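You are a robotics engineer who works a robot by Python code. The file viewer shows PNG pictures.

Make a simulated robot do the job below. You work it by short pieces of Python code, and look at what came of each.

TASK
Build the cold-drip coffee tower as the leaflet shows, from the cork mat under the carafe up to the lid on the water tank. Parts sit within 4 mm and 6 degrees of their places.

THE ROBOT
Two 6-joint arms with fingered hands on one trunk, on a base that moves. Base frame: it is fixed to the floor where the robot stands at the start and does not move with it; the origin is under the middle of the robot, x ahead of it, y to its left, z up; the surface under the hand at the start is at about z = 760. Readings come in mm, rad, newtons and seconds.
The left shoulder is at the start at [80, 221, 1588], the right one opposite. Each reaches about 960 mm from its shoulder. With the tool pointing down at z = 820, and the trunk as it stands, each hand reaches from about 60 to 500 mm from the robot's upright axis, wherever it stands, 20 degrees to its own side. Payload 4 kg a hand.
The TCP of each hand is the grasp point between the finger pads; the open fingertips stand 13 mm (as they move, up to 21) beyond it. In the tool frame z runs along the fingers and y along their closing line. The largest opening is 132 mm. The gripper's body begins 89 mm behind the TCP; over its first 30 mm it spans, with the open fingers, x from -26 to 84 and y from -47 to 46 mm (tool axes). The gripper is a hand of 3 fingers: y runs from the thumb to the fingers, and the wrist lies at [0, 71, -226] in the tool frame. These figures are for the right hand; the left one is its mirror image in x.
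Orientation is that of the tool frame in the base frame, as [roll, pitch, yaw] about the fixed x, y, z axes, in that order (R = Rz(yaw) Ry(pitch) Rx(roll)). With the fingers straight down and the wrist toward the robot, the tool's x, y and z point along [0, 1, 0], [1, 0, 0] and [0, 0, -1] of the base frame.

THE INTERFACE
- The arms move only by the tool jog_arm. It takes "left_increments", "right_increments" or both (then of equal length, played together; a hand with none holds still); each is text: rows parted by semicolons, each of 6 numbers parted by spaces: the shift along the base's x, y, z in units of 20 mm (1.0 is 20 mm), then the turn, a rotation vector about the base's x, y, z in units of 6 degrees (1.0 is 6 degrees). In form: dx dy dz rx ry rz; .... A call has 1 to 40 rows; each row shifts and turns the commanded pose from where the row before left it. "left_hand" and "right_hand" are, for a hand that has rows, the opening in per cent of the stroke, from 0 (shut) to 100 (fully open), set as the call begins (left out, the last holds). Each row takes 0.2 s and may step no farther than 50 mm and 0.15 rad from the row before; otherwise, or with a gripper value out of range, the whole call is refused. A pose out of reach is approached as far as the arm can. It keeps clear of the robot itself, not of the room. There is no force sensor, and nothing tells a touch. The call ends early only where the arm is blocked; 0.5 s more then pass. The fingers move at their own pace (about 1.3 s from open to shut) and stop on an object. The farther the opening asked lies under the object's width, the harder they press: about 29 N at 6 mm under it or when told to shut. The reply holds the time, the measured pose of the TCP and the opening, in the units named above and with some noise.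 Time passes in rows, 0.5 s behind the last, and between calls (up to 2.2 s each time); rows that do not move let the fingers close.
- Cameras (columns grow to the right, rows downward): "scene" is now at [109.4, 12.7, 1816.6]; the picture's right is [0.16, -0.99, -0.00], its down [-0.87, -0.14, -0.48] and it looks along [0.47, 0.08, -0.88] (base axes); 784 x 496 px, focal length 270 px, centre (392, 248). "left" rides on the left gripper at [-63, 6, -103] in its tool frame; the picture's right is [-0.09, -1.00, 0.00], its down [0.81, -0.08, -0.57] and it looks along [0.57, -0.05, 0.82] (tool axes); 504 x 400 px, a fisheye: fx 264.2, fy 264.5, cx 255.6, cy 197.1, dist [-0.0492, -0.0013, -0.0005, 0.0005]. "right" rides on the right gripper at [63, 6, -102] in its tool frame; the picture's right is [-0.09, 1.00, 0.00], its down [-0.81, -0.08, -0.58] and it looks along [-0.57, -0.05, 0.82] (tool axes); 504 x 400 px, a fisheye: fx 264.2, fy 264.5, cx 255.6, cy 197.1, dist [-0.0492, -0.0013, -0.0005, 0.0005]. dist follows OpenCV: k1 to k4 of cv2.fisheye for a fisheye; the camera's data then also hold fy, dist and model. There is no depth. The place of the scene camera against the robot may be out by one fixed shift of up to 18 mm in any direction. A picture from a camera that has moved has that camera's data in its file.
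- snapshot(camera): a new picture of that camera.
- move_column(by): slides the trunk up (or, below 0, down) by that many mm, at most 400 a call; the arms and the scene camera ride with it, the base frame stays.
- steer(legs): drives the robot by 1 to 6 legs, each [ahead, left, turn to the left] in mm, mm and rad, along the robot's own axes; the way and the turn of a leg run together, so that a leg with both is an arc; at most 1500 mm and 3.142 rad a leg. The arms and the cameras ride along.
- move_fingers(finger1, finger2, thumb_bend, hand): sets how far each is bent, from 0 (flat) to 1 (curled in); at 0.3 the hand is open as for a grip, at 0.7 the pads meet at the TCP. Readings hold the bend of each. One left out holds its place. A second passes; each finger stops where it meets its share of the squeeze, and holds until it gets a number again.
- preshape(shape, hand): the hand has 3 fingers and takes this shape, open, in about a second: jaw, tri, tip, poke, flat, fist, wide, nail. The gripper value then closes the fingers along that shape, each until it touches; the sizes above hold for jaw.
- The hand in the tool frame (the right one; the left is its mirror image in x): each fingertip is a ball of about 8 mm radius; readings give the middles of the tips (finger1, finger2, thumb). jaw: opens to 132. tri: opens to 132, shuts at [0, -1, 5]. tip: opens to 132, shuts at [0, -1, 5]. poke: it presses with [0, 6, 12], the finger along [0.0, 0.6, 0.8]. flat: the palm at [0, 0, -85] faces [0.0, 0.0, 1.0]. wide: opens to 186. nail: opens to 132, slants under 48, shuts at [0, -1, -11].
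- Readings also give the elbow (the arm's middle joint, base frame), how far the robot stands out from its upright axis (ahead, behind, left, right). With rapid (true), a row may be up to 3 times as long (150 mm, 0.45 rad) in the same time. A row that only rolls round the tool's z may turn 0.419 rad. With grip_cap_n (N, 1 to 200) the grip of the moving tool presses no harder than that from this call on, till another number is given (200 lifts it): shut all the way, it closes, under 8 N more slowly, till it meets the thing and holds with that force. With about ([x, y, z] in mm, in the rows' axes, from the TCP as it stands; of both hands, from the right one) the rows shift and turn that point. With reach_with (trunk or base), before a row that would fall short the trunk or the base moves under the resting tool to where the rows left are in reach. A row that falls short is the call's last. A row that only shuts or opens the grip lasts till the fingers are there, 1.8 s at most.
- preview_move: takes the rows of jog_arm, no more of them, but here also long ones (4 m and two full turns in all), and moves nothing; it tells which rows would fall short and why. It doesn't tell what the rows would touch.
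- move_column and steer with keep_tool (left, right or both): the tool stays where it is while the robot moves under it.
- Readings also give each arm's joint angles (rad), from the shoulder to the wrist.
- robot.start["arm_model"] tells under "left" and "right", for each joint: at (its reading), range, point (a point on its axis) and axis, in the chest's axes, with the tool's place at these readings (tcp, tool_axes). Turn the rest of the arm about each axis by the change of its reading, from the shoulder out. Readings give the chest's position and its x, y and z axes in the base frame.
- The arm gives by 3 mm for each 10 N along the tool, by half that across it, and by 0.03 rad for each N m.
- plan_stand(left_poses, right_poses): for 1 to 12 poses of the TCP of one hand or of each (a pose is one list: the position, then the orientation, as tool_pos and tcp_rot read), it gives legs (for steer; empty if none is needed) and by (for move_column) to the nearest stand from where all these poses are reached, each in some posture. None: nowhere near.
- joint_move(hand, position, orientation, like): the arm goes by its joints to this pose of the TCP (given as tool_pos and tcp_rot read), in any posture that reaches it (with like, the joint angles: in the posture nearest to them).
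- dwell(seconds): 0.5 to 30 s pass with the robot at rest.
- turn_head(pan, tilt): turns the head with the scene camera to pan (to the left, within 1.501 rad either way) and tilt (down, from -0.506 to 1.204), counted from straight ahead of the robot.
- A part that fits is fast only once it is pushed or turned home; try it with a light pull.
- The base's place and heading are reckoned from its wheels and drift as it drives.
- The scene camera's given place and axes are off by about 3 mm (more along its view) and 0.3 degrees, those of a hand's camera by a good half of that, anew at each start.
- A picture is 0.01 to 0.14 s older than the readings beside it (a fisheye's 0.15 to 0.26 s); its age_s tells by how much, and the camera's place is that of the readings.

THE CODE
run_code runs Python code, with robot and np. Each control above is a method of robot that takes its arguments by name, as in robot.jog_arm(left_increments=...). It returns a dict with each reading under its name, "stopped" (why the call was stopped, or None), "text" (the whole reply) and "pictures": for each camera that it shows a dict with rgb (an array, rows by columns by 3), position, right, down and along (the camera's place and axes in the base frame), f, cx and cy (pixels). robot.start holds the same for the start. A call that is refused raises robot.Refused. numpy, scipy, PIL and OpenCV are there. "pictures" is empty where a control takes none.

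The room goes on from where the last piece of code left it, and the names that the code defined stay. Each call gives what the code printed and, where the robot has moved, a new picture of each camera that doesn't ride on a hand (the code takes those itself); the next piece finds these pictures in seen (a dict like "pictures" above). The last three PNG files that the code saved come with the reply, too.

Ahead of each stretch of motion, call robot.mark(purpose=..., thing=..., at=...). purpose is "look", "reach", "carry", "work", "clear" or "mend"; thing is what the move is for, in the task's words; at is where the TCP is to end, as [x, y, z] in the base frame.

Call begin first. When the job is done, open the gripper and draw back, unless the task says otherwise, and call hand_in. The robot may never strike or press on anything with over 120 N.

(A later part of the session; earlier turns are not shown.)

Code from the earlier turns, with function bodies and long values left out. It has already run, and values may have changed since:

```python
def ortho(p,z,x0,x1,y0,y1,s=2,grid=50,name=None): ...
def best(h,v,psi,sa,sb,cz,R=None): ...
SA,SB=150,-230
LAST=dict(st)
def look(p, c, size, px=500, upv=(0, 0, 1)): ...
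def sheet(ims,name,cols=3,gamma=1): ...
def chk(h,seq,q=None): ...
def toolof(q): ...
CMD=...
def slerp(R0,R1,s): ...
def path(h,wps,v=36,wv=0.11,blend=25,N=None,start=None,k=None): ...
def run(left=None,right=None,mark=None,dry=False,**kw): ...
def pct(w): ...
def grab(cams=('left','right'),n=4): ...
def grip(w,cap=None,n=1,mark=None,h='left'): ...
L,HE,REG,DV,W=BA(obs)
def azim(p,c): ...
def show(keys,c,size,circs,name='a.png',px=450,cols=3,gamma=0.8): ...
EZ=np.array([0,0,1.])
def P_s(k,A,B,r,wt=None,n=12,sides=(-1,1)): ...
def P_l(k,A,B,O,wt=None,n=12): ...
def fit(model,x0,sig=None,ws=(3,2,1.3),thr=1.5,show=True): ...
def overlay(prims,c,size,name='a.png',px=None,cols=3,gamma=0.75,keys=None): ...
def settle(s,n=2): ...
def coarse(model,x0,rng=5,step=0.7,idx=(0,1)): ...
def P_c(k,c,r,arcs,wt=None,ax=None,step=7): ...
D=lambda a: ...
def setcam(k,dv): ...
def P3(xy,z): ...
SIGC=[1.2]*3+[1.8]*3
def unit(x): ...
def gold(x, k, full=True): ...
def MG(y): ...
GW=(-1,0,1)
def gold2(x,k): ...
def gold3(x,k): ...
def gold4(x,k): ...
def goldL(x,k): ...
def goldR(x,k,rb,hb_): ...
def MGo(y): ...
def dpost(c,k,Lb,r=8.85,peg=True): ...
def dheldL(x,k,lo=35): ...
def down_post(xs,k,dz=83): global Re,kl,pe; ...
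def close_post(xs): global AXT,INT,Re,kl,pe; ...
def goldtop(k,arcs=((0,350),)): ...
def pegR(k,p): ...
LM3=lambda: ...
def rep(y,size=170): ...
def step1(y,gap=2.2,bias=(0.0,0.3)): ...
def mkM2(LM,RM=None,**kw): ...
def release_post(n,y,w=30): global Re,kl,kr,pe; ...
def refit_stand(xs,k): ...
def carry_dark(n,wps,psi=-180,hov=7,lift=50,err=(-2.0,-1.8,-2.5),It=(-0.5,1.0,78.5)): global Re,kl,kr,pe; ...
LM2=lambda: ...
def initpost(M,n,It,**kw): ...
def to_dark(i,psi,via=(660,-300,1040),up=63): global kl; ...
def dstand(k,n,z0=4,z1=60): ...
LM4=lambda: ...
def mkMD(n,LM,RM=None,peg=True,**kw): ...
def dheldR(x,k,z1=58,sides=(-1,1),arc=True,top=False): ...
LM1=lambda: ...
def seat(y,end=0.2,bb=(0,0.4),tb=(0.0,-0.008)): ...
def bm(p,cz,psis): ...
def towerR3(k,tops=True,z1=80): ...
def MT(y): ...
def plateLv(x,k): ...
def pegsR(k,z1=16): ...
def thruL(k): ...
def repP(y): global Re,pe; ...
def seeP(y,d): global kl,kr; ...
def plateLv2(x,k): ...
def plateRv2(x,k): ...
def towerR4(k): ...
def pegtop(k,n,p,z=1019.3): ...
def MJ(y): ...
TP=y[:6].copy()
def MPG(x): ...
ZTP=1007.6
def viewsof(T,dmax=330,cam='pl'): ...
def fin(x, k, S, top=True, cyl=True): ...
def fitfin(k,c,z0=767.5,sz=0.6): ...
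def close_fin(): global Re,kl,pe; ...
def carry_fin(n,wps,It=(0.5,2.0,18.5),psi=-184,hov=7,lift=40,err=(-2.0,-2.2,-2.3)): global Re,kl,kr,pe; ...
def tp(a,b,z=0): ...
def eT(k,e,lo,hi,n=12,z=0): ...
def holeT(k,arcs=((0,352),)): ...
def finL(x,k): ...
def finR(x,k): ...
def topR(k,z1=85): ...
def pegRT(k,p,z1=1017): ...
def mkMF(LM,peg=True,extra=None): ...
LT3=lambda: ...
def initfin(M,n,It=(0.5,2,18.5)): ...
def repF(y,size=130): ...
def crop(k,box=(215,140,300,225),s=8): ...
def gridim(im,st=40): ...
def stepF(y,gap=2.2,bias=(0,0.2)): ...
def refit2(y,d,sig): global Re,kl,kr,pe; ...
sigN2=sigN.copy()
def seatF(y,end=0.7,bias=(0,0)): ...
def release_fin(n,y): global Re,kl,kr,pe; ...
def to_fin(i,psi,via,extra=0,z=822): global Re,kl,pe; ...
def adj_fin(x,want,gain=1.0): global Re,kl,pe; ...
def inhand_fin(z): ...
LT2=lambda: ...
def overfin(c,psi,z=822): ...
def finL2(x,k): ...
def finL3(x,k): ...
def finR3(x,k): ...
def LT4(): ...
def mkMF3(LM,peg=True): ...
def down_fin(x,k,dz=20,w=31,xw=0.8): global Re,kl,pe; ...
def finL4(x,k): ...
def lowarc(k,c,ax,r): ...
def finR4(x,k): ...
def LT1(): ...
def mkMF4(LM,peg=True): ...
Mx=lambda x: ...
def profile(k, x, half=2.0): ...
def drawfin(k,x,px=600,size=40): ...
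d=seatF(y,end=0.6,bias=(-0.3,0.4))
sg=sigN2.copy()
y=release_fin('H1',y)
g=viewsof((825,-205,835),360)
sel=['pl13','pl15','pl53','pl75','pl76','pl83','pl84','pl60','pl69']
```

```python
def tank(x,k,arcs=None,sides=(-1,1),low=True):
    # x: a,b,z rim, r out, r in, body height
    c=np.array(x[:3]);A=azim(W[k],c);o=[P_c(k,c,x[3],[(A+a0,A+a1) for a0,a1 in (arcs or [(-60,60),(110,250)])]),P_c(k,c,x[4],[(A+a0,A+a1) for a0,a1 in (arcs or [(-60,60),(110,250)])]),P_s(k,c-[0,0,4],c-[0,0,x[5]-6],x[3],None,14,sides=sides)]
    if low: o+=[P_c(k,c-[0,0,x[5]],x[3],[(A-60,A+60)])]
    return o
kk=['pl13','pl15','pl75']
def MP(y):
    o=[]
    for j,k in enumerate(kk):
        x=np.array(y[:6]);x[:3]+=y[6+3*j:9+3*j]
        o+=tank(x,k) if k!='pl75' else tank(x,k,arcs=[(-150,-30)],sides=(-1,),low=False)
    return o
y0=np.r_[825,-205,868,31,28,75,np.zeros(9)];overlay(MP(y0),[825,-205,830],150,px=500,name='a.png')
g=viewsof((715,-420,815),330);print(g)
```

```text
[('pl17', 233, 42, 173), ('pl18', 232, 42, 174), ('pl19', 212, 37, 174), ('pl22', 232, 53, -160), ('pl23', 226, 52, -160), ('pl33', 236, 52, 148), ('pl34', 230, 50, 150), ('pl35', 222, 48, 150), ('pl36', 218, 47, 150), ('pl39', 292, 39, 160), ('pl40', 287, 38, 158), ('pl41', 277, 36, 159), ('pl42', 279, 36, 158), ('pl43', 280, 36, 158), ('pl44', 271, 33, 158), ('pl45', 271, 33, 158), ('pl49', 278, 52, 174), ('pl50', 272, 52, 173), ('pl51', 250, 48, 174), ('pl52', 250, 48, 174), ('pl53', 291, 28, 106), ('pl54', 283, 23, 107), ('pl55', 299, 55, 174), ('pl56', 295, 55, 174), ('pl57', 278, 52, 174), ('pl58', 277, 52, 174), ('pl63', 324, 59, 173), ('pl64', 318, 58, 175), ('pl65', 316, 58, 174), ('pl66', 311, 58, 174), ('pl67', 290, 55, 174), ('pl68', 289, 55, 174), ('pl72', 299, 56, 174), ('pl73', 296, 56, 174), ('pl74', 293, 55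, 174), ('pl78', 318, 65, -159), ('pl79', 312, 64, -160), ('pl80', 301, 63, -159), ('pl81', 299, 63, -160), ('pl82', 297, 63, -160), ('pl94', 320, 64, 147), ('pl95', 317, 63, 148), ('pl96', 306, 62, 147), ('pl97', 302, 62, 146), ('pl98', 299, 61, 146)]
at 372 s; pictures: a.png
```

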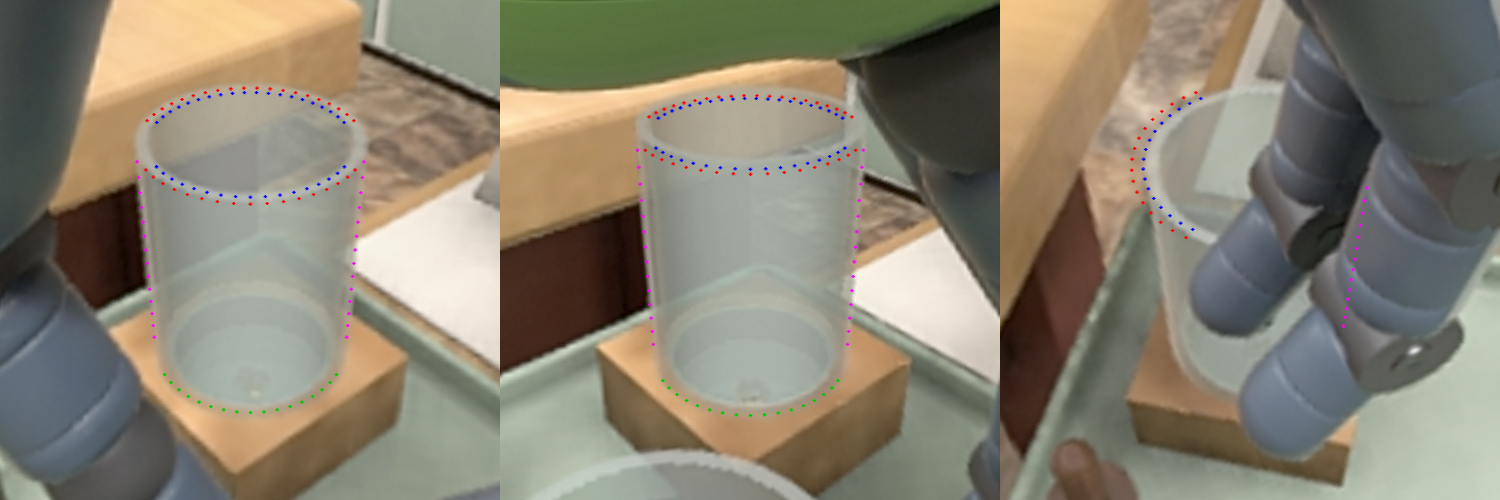

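```python
def MP(y):
    o=[]
    for j,k in enumerate(kk):
        x=np.array(y[:6]);x[:3]+=y[6+3*j:9+3*j]
        o+=tank(x,k) if k!='pl75' else tank(x,k,arcs=[(-150,-30)],sides=(1,),low=False)
    return o
y0=np.r_[823,-204,868.5,31,28,75,np.zeros(9)];y0=coarse(MP,y0,rng=3,step=1,idx=(0,1,2))
yk=fit(MP,y0,sig=np.r_[3,3,3,1,1,3,np.full(9,0.9)],ws=(2,1.3,1.0));overlay(MP(yk),[825,-205,830],150,px=500,name='a.png')
ims=[look(W[k],c,sz,500)[0] for k,c,sz in (('pl19',[712,-440,812],100),('pl36',[712,-440,812],100),('pl19',[712,-520,812],100),('pl23',[712,-520,812],100),('pl23',[712,-600,812],100),('pr109',[712,-600,812],100))]
sheet(ims,'b.png',3,1.5)
```

```text
[ 820.733 -201.642  873.066   30.488   28.311   76.639    0.232   -0.194   -0.645    0.172   -0.108    0.099   -0.6      0.459    0.696] sd [1.1  1.14 0.98 0.26 0.25 0.65 0.66 0.6  0.69 0.63 0.6  0.69 0.98 0.83 0.97] res 0.31(36) 0.07(35) 0.17(24) -0.13(17) 0.10(30) -0.27(35) 0.00(25) 0.06(17) -0.43(15) -0.04(12) 0.04(14)
at 372 s; pictures: a.png, b.png
```

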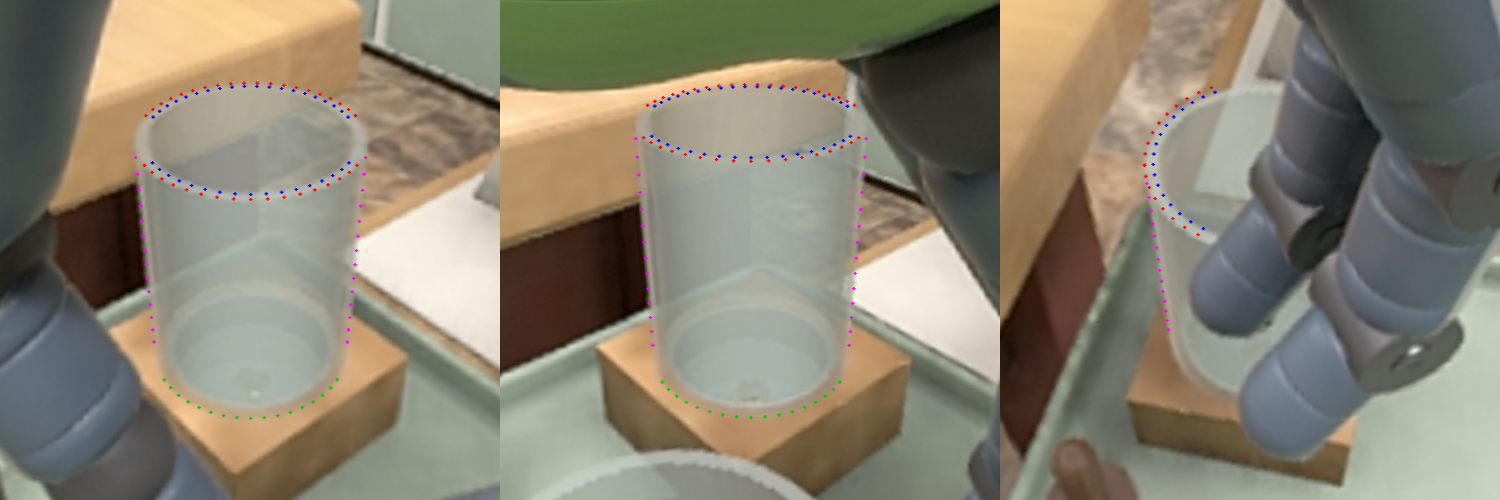

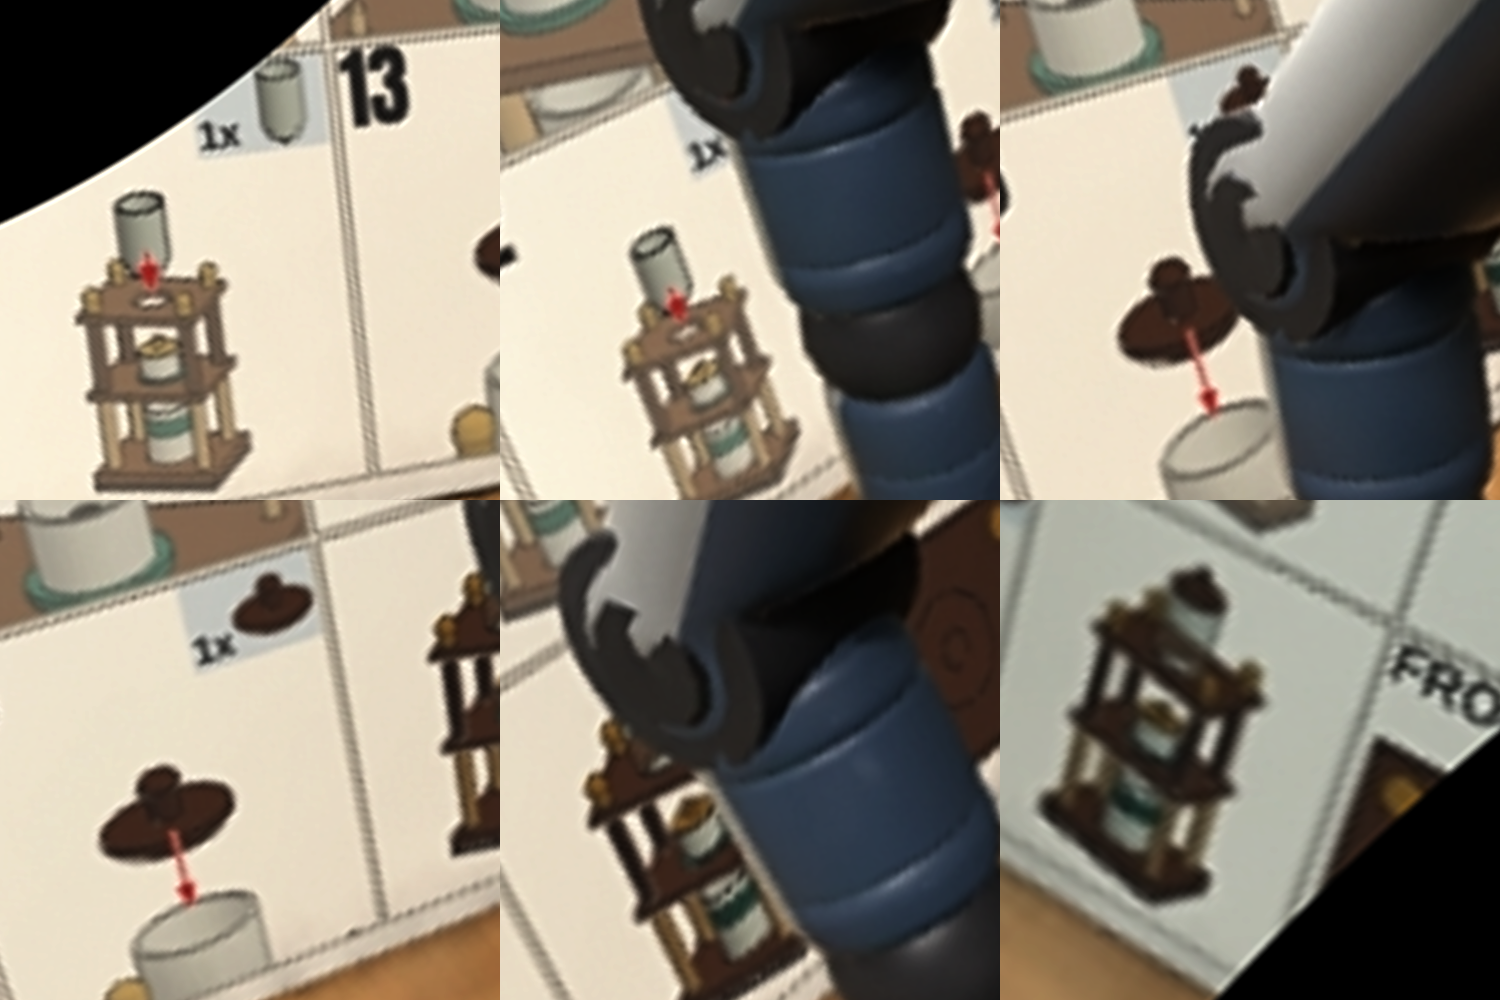

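```python
ims=[ortho(W[k],855,840,1040,-300,-100,s=2.4,grid=20) for k in ('pl53','pl13','pl75')];sheet(ims,'a.png',3)
cz=LAST['chest position'][2]
print([(ps,[round(float(best('left',(822,-203,z),ps,SA-6,SB,cz)[0]),2) for z in (856,900,950)]) for ps in (-140,-150,-160,-170)])
print([(ps,[round(float(best('left',(553,-464,z),ps,SA-6,SB,cz)[0]),2) for z in (1070,1110,1140)]) for ps in (-184,-192,-200)])
```

```text
[(-140, [0.61, 0.77, 0.64]), (-150, [0.71, 0.85, 0.73]), (-160, [0.79, 0.73, 0.65]), (-170, [0.6, 0.52, 0.46])]
[(-184, [0.33, 0.25, 0.19]), (-192, [0.39, 0.3, 0.24]), (-200, [0.41, 0.35, 0.28])]
at 372 s; pictures: a.png
```

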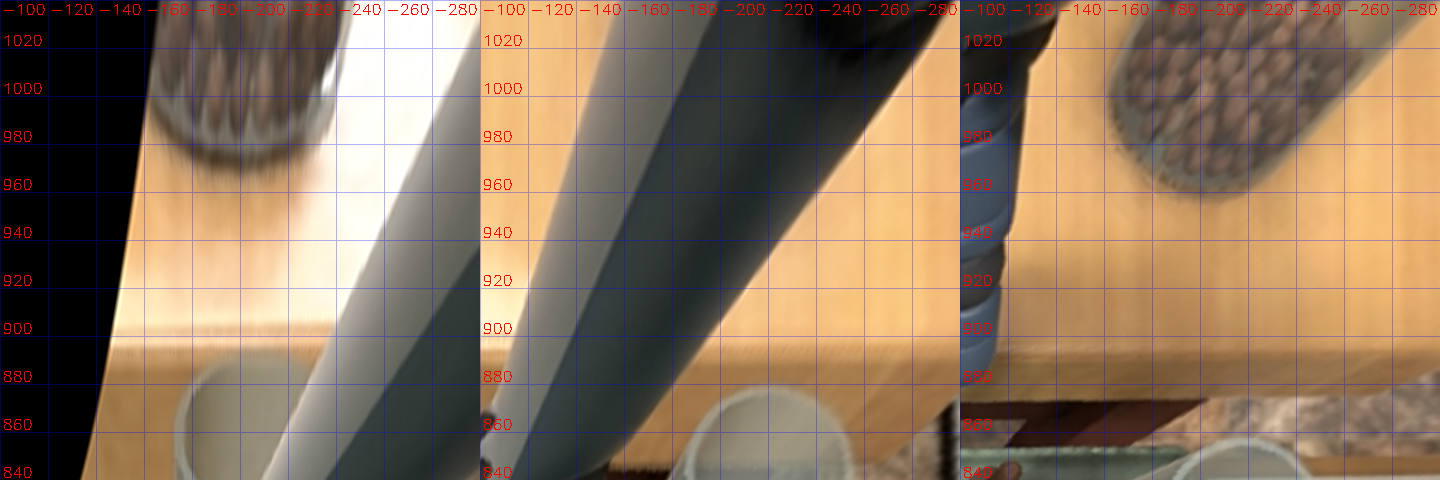

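```python
p0,R0=CMD['left']
run(path('left',[(p0+[0,0,36],R0)],N=3),mark=('clear','finial'))
Rg=D(-152);pg=np.array([822,-203,895.])+[1.5,1.5,2.5]
s=path('left',[([590,-300,1060],D(-178)),([770,-210,965],D(-156)),(pg+[-3,0,25],Rg),(pg,Rg)],v=42,blend=20)
print(chk('left',s)[0].round(2))
run(settle(s),mark=('reach','water tank'),left_hand=pct(86))
kl,=grab(('left',));pe,Re=toolof(W[kl]);print(pe-CMD['left'][0])
Mx=lambda x:tank(x,kl,arcs=[(-70,70),(120,240)]);overlay(Mx([822,-203,871,30.5,27.7,75]),[822,-203,850],150,px=900)
```

```text
left t=372.9 cmd [ 517.1 -394.2 1067.4] meas-cmd [-2.8 -2.8 -3.5] rot [-0.3 -2.6  0.9] w 33.6 cz 1460.6
[0.27 0.27 0.29 0.3  0.34 0.4  0.45 0.51 0.56 0.62 0.71 0.79 0.86 0.88]
left t=376.2 cmd [ 823.5 -201.5  897.5] meas-cmd [-1.  -0.5 -2.1] rot [-2.5  0.5  1.5] w 87.3 cz 1459.6
['pl146']
[ 0.22 -1.63 -2.12]
at 376 s; pictures: scene, a.png
```

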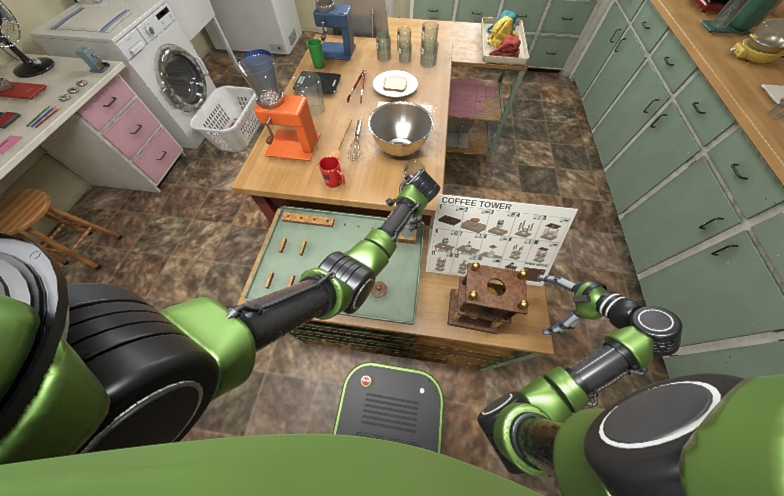

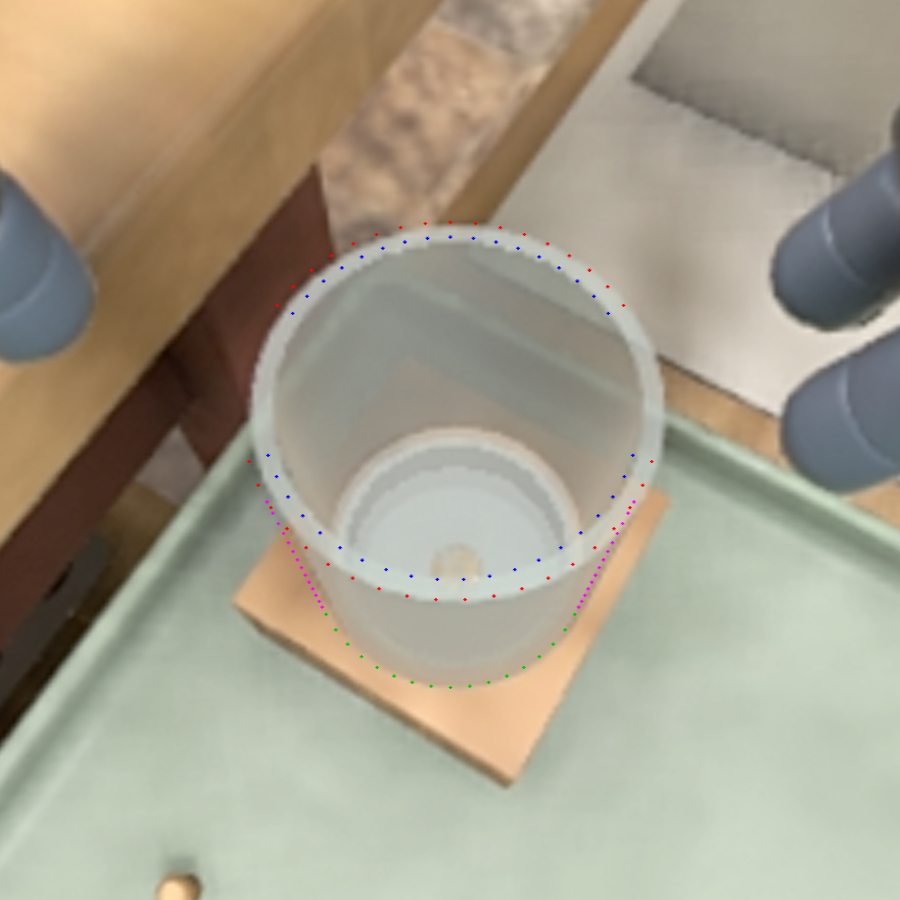

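```python
def tankrim(x,k,ro,ri,arcs=((0,352),)):
    c=np.array(x[:3]);ax=unit(x) if len(x)>4 else EZ;A=azim(W[k],c);ar=[(A+a0,A+a1) for a0,a1 in arcs]
    return [P_c(k,c,ro,ar,(-1,-1,-1),ax),P_c(k,c,ri,ar,(1,1,1),ax)]
kk=[kl,'pl13','pl15']
def MP(y):
    o=[]
    for j,k in enumerate(kk):
        c=y[:3]+y[6+3*j:9+3*j];A=azim(W[k],c)
        o+=tankrim(c,k,y[3],y[4],((0,352),) if j==0 else ((-100,100),))+[P_s(k,c-[0,0,20],c-[0,0,y[5]-6],y[3],None,10),P_c(k,c-[0,0,y[5]],y[3],[(A-60,A+60)],(1,0,-1))]
    return o
y0=np.r_[821.3,-203.6,871,30.4,27.5,75,np.zeros(9)]
yk=fit(MP,y0,sig=np.r_[3,3,3,1,1,3,np.full(9,0.9)],ws=(2.5,1.5,1.0));overlay(MP(yk),[822,-203,840],130,px=550,name='a.png')
xk=yk[:3]+yk[6:9];RO,RI,HT=yk[3:6];print(xk,Re.T@(xk-pe))
```

```text
[ 821.232 -202.592  871.376   30.504   27.338   72.191   -0.203   -1.021   -1.452    0.489    0.16     0.085   -0.247    0.815    1.173] sd [0.96 1.06 1.07 0.25 0.22 0.59 0.77 0.79 0.82 0.7  0.7  0.76 0.66 0.71 0.81] res 0.10(50) 0.01(47) -0.15(14) -0.30(17) -0.03(28) -0.04(28) -0.12(18) 0.16(16) 0.07(25) 0.08(25) -0.09(15) -0.18(11)
[ 821.03 -203.61  869.92] [-0.88  2.48 25.47]
at 376 s; pictures: a.png
```

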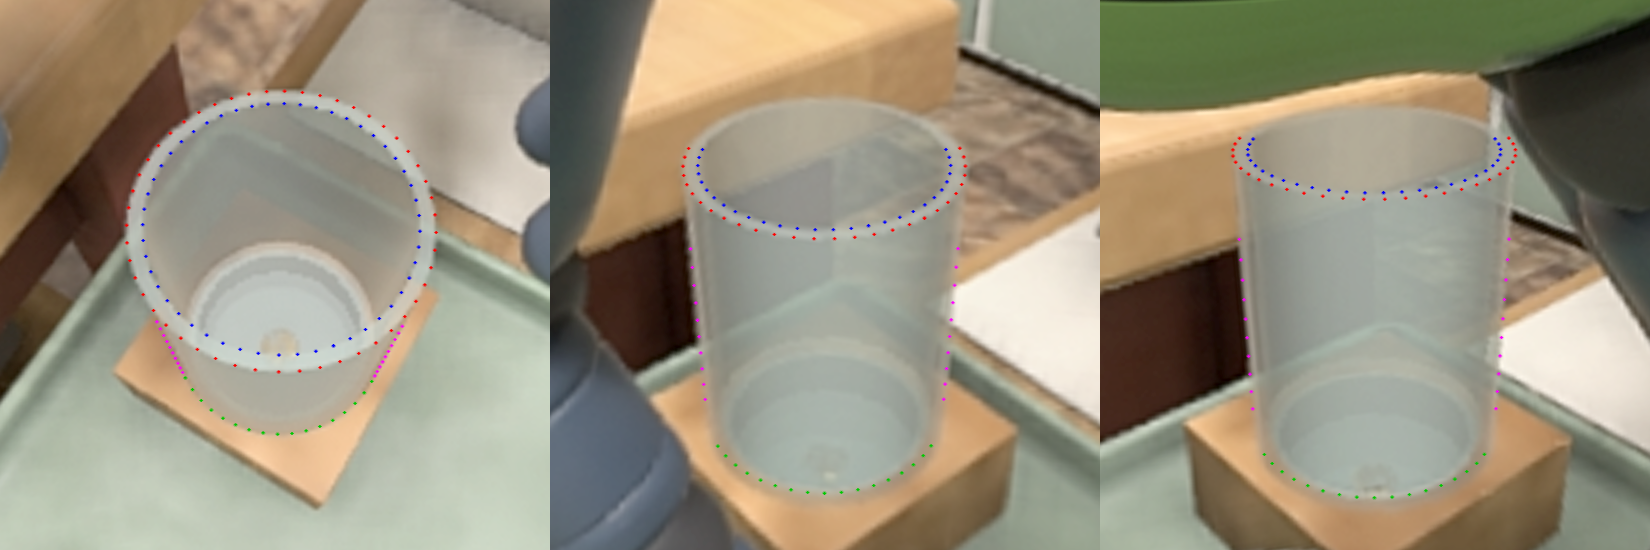

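```python
p0,R0=CMD['left'];d=xk-(pe+Re@[0,0.7,-14]);print(d)
run(settle(path('left',[(p0+d*[1,1,0.25],R0),(p0+d,R0)],blend=4,N=5)),mark=('reach','water tank'),left_hand=pct(78))
kl,=grab(('left',));pe,Re=toolof(W[kl]);Mx=lambda x:tankrim(x[:3],kl,RO,RI)
xk2=fit(Mx,coarse(Mx,pe+Re@[0,0.7,-14],rng=3,step=1,idx=(0,1,2)),sig=[3,3,3],ws=(2.5,1.5,1.0));overlay(Mx(xk2),pe,150,px=700);print(Re.T@(xk2-pe),LAST['left_fingertips'])
```

```text
[ -2.12  -0.21 -39.46]
left t=377.7 cmd [ 821.4 -201.7  858. ] meas-cmd [-1.1 -1.9 -1.7] rot [-2.5  0.5  1.5] w 79.1 cz 1459.6
['pl147']
[ 818.882 -200.74   872.757] sd [0.03 0.04 0.06] res 0.03(49) -0.04(48)
[ -1.05   0.35 -16.42] [[-11.4, 47.0, 5.1], [12.2, 48.0, 5.8], [-0.2, -48.0, 4.1]]
at 378 s; pictures: scene, a.png
```

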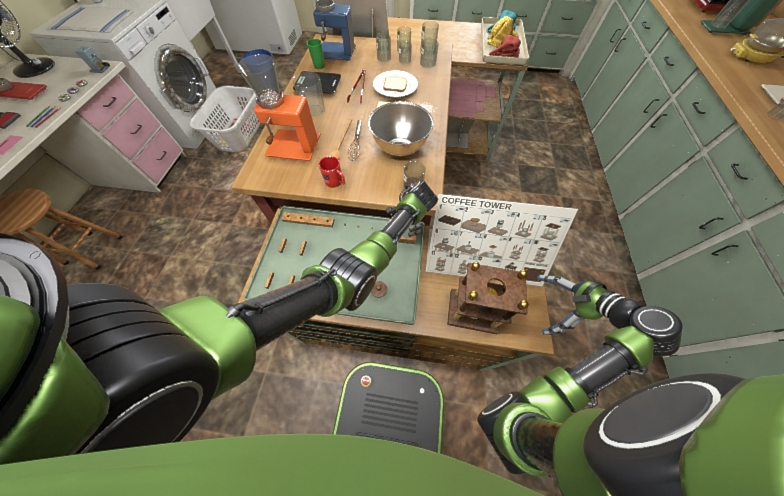

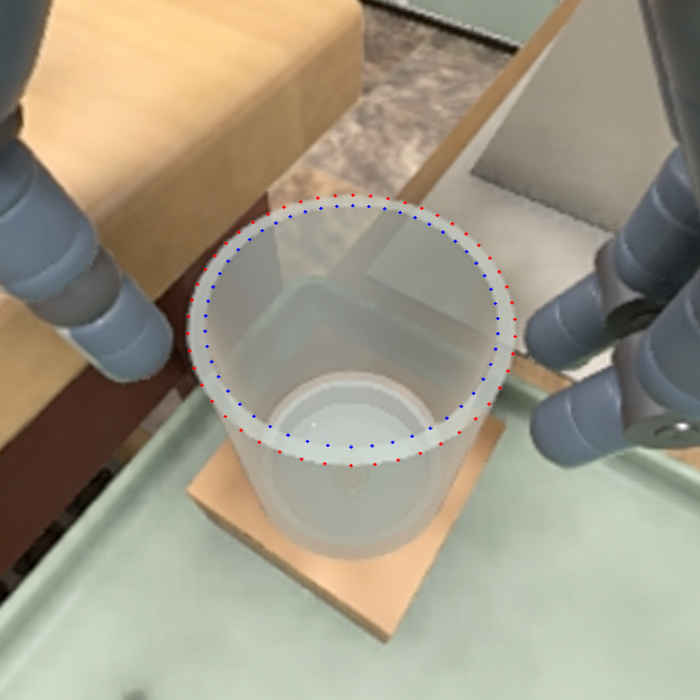

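```python
grip(47,cap=12,n=2,mark=('reach','water tank'));print(LAST['left_fingertips'])
kl,=grab(('left',));pe,Re=toolof(W[kl]);Mx=lambda x:tankrim(x,kl,RO,RI)
xk3=fit(Mx,np.r_[xk2,0,0],sig=[3,3,3,.03,.03],ws=(2.5,1.5,1.0));overlay(Mx(xk3),pe,150,px=700);KIN=Re.T@(xk3[:3]-pe);print(KIN,xk3[3:]*1000,xk3[:3]-xk2)
```

```text
left t=378.9 cmd [ 821.4 -201.7  858. ] meas-cmd [-1.3 -1.9 -2.1] rot [-2.5  0.5  1.5] w 52.8 cz 1459.6
[[-12.4, 35.1, 5.3], [11.5, 33.5, 5.0], [0.2, -33.5, 2.3]]
['pl148']
[ 818.397 -200.792  873.354   -0.007   -0.005] sd [0.04 0.05 0.09 0.   0.  ] res 0.04(48) -0.02(48)
[ -1.07   0.73 -17.53] [-6.58 -4.94] [-0.48 -0.05  0.6 ]
at 379 s; pictures: scene, a.png
```

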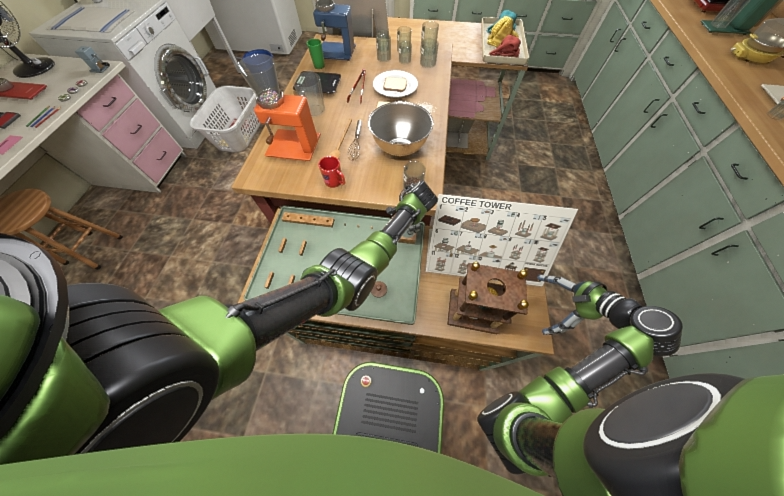

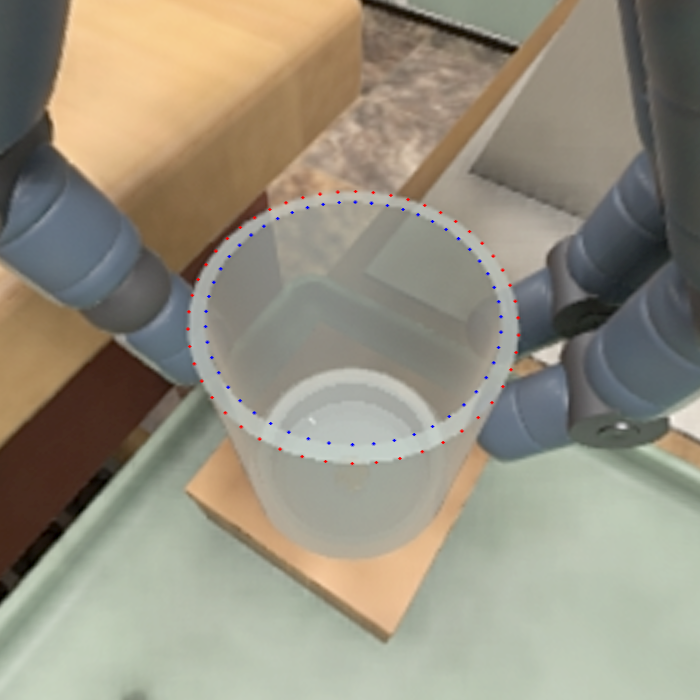

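```python
p0,R0=CMD['left'];Rt=D(-190);TC=np.array(TP[:2])
e=P3(TC,1103+17.5)-Rt@KIN-np.array([-1.0,-2.5,-2.3]);print(e)
s1=path('left',[(p0+[0,0,58],R0),([765,-228,1010],slerp(R0,Rt,0.3)),([650,-295,1120],slerp(R0,Rt,0.8)),(e+[6,45,22],Rt),(e+[0,0,18],Rt),(e,Rt)],blend=16,v=33)
print(chk('left',s1)[0].round(2));print([np.round(p).tolist() for p,R in s1])
run(settle(s1),mark=('carry','water tank'));kl,kr=grab();pe,Re=toolof(W[kl]);print(pe-CMD['left'][0],LAST['left_fingertips']);dvR2=y[13:19].copy();setcam(kr,dvR2)
sheet([look(W[kl],P3(TC,1070),190,700)[0],look(W[kr],P3(TC,1030),130,700)[0]],'a.png',2,0.8)
```

```text
[ 554.44 -462.61 1105.27]
[0.81 0.88 0.83 0.76 0.67 0.59 0.53 0.47 0.42 0.38 0.32 0.27 0.25 0.24 0.23 0.22 0.23 0.25 0.28 0.29]
[[821.0, -202.0, 865.0], [821.0, -202.0, 883.0], [820.0, -202.0, 911.0], [808.0, -208.0, 939.0], [791.0, -216.0, 966.0], [775.0, -223.0, 993.0], [757.0, -233.0, 1018.0], [736.0, -245.0, 1038.0], [714.0, -258.0, 1059.0], [692.0, -270.0, 1079.0], [671.0, -283.0, 1100.0], [650.0, -297.0, 1118.0], [631.0, -322.0, 1122.0], [612.0, -348.0, 1123.0], [593.0, -374.0, 1125.0], [574.0, -400.0, 1126.0], [559.0, -428.0, 1126.0], [556.0, -454.0, 1123.0], [555.0, -462.0, 1112.0], [554.0, -463.0, 1105.0]]
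left t=383.4 cmd [ 554.4 -462.6 1105.3] meas-cmd [-1.3 -1.4 -1.3] rot [ 1.9 -0.9  2.8] w 52.3 cz 1459.3
['pl149', 'pr149']
[-1.43 -0.14 -0.88] [[-12.4, 35.1, 5.3], [11.5, 33.5, 5.0], [0.1, -33.3, 3.0]]
at 383 s; pictures: scene, a.png
```

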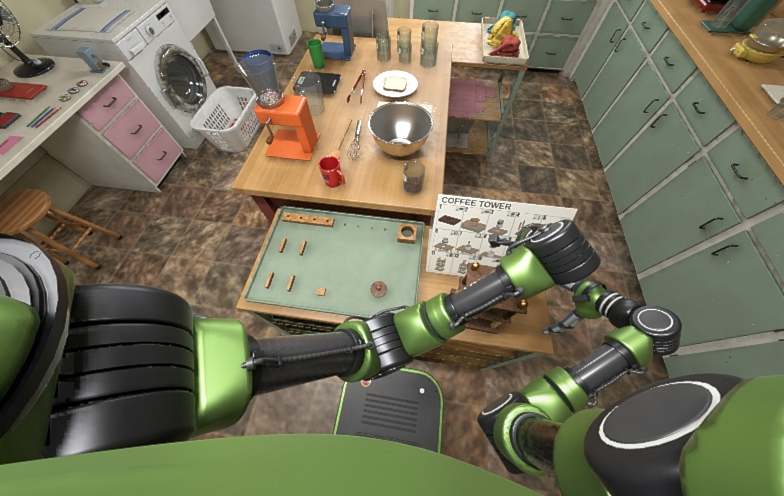

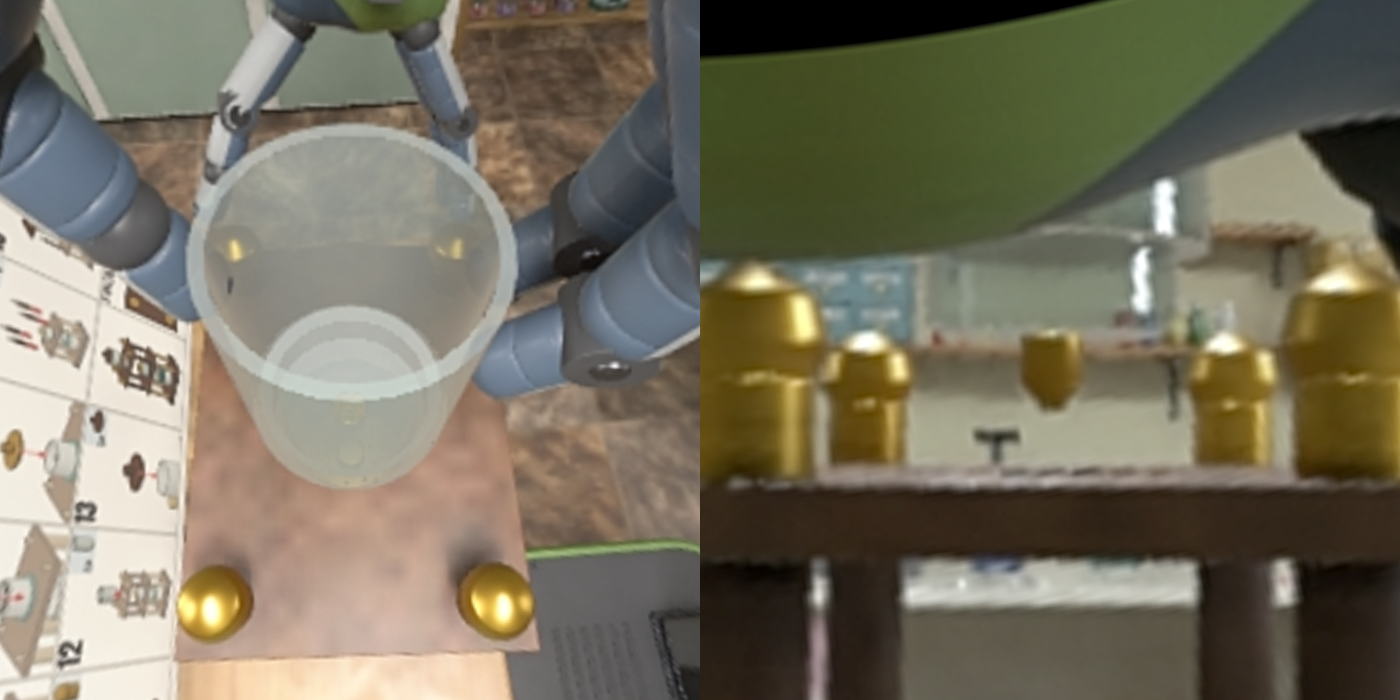

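```python
def tankL(x,k,HT):
    c=np.array(x[:3]);ax=unit(x);A=azim(W[k],c)
    return tankrim(x[:5],k,RO,RI)+[P_c(k,c-HT*ax,RO,[(A-62,A+62)],(1,0,-1),ax),P_s(k,c-45*ax,c-(HT-3)*ax,RO,(1,0,-1),8)]
def tankR(x,k,LF,foot=True):
    c=np.array(x[:3]);ax=unit(x)
    p=P_l(k,c-LF*ax-[4,0,0],c-LF*ax+[4,0,0],EZ,GW,6)
    return [P_s(k,c-(LF+1.5)*ax,c-(LF+7.5)*ax,5.7,GW,6),p]+([P_s(k,c-(LF-2)*ax,c-(LF-13)*ax,RFT,None,8)] if foot else [])
def LTT(): return [eT(kl,'l',-54,54,14),eT(kl,'f',10,50,8),eT(kl,'b',-20,50,10)]
def MK(y):
    setcam(kl,y[7:13]);setcam(kr,y[13:19]);return tankL(y,kl,y[5])+LTT()+tankR(y,kr,y[6])+topR(kr)
RFT=23.3;y=np.r_[pe+Re@KIN,0,0,73,88,np.zeros(6),dvR2];sigK=np.r_[3,3,3,.03,.03,3,3,SIGC,2,2,2,3,3,3]
y=fit(MK,y,sig=sigK,ws=(3.5,2.5,1.5,1.2));pe,Re=toolof(W[kl])
def repK(y):
    f=y[:3]-y[6]*unit(y);print('foot-hole',f-tp(0,0),'rim',y[:3]-tp(0,0),'tilt',y[3:5]*1000,'HT,LF',y[5:7],'in tool',Re.T@(y[:3]-pe),'tool',pe-CMD['left'][0]);pr=MK(y)
    overlay([p for p in pr if p['k']==kl],y[:3]-[0,0,50],190,px=800);overlay([p for p in pr if p['k']==kr],P3(TC,1020),100,px=800,name='b.png');return f-tp(0,0)
off=repK(y)
```

```text
[ 552.815 -461.125 1122.641   -0.007    0.009   78.64    89.232    0.182    0.417    1.044   -0.135    0.594   -1.087    0.673   -0.344    2.636   -6.534    0.4      2.626] sd [0.22 0.22 0.31 0.   0.   0.72 0.39 0.36 0.36 0.31 1.72 1.67 1.59 0.44 0.22 0.38 2.02 0.94 2.  ] res 0.03(48) -0.09(50) 0.02(17) 0.10(16) -0.02(14) 0.04(7) 0.00(8) 0.25(12) 0.02(6) -0.10(15) -0.37(14) 0.27(11) 0.33(4) 0.27(3) -0.09(10) -0.12(4) 0.37(4) -0.06(23) -0.01(6) -0.04(22) 0.10(8)
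foot-hole [ 0.5   2.04 25.73] rim [ -0.09   2.81 114.96] tilt [-6.57  8.56] HT,LF [78.64 89.23] in tool [ -1.19   0.42 -17.19] tool [-1.38  0.27  0.17]
at 383 s; pictures: a.png, b.png
```

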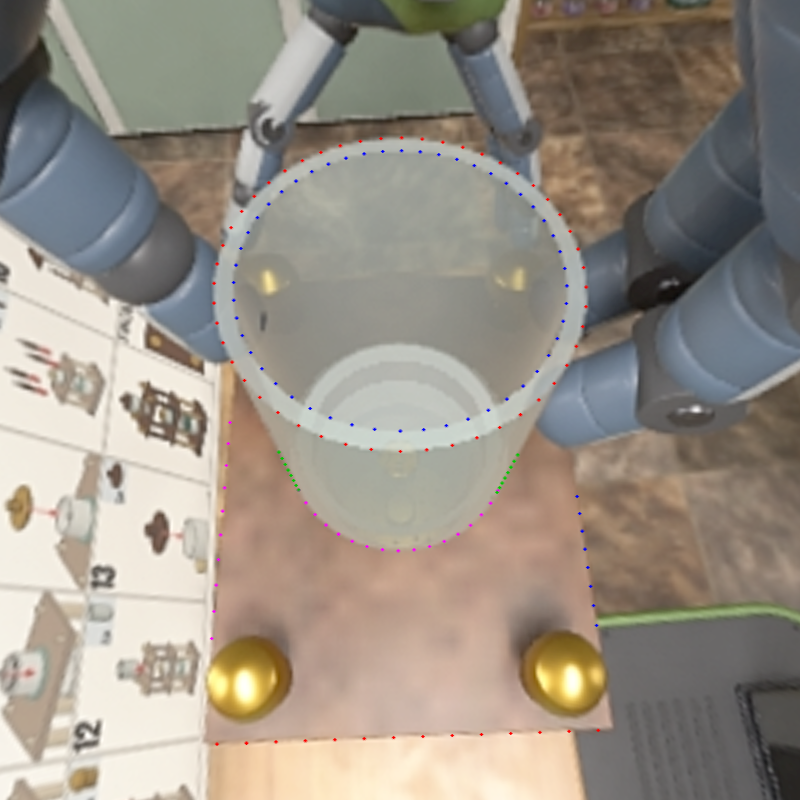

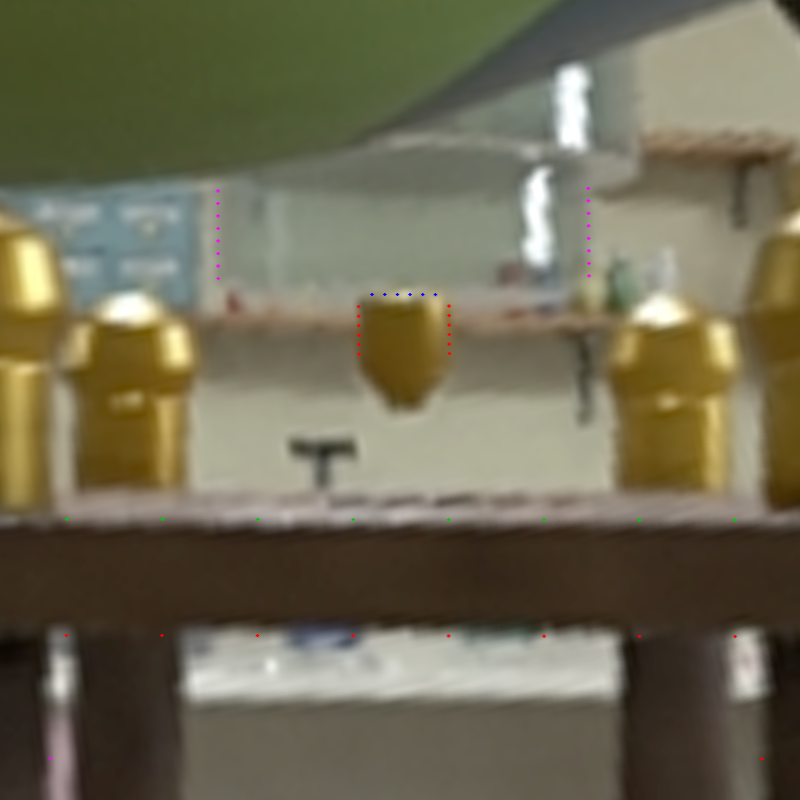

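```python
def tankL(x,k,HT):
    c=np.array(x[:3]);ax=unit(x);A=azim(W[k],c)
    return tankrim(x[:5],k,RO,RI)+[P_c(k,c-HT*ax,RO,[(A-62,A+62)],(1,0,-1),ax),P_s(k,c-45*ax,c-(HT-3)*ax,RO,(1,0,-1),8),P_c(k,c-(HT-3)*ax,RI,[(A+125,A+235)],(-1,-1,-1),ax)]
y[5]=75;sg=sigK.copy();sg[5]=3
y=fit(MK,y,sig=sg,ws=(3,2,1.2));pe,Re=toolof(W[kl]);off=repK(y)
```

```text
[ 552.89  -461.041 1122.852   -0.005    0.005   75.132   89.393    0.327    0.469    1.136   -0.425    1.113   -1.693    0.801   -0.377    2.571   -6.195    0.473    3.24 ] sd [0.22 0.22 0.31 0.   0.   0.22 0.39 0.36 0.36 0.31 1.73 1.65 1.46 0.44 0.22 0.38 1.98 0.94 1.99] res 0.05(48) -0.05(50) -0.26(17) 0.27(16) -0.06(15) -0.01(14) 0.04(7) -0.03(8) 0.21(12) 0.02(6) -0.13(16) -0.37(14) 0.26(11) 0.32(4) 0.25(3) -0.08(10) -0.12(4) 0.38(4) -0.06(23) -0.02(6) -0.03(22) 0.11(8)
foot-hole [ 0.46  2.41 25.78] rim [ -0.01   2.89 115.17] tilt [-5.31  5.39] HT,LF [75.13 89.39] in tool [ -1.25   0.42 -17.29] tool [-1.32  0.29  0.29]
at 383 s; pictures: a.png, b.png
```

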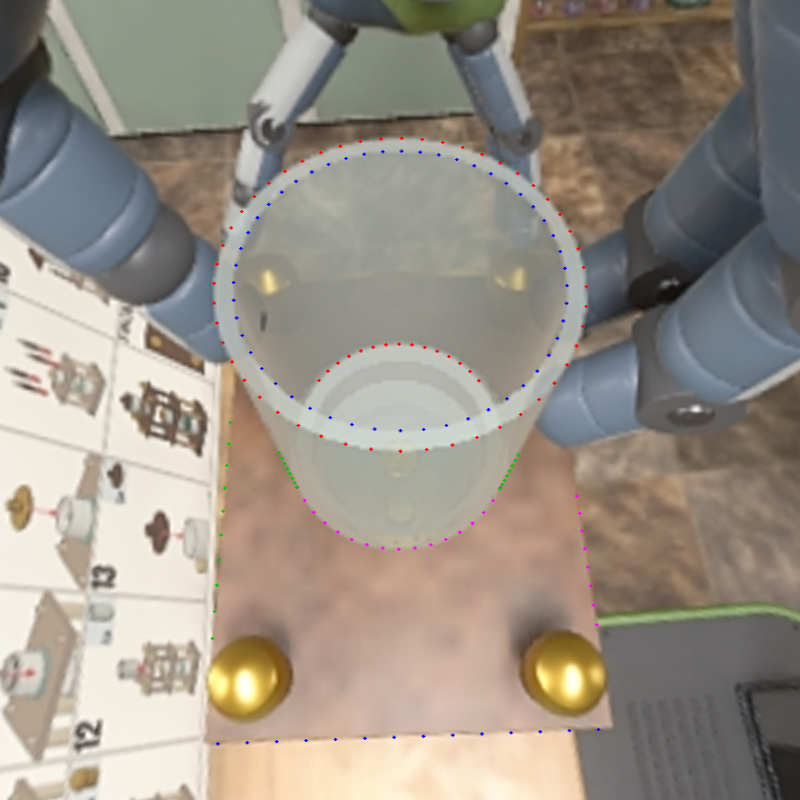

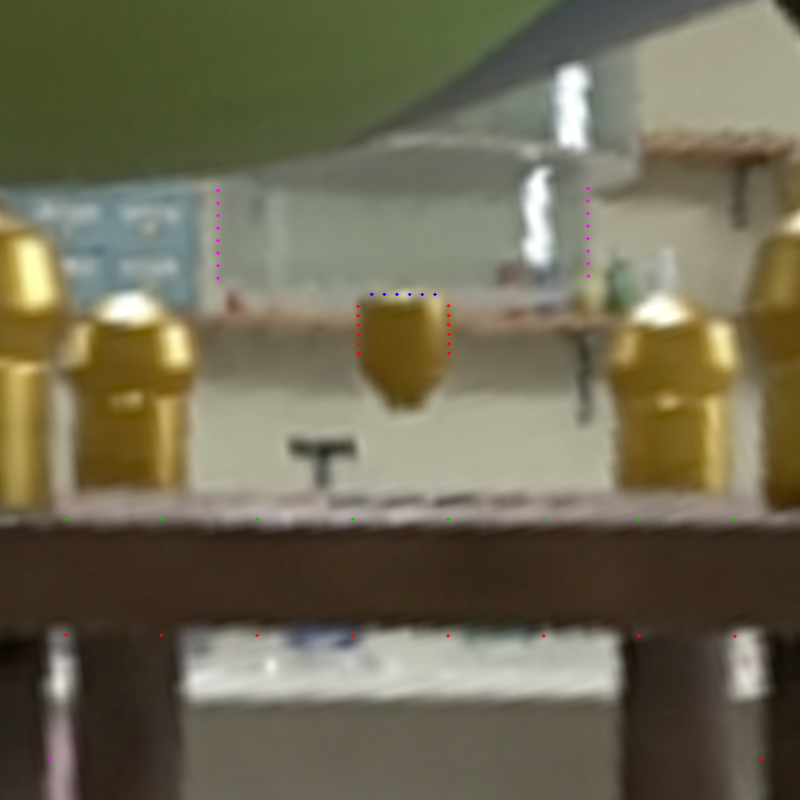

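```python
p0,R0=CMD['left'];d=np.array([-0.4,-1.7,-22.0])
run(settle(path('left',[(p0+d*[1,1,0.3],R0),(p0+d,R0)],blend=4,N=4)),mark=('carry','water tank'))
def tankR(x,k,LF,foot=True):
    c=np.array(x[:3]);ax=unit(x);A=azim(W[k],c)
    return [P_s(k,c-(LF-2)*ax,c-(LF-13)*ax,RFT,None,8),P_s(k,c-(x[5]-20)*ax,c-(x[5]-12)*ax,RO,None,6)]
def seeK(y,d):
    global kl,kr,pe,Re
    kl,kr=grab();y0=y.copy();y0[:3]+=d;y0[7:13]=0;sg=sigK.copy();sg[5:7]=0.1
    y=fit(MK,y0,sig=sg,ws=(3,2,1.2),show=False);MK(y);pe,Re=toolof(W[kl]);return y,repK(y)
y,off=seeK(y,d)
```

```text
left t=384.7 cmd [ 554.  -464.3 1083.3] meas-cmd [ 0.1 -0.4 -1.3] rot [ 1.9 -0.9  2.8] w 52.3 cz 1459.3
['pl150', 'pr150']
foot-hole [0.38 0.37 2.57] rim [ 0.09  0.56 91.96] tilt [-3.14  2.22] HT,LF [75.19 89.39] in tool [ -1.29   0.4  -17.45] tool [-0.87 -0.31 -1.09]
at 385 s; pictures: scene, a.png, b.png
```

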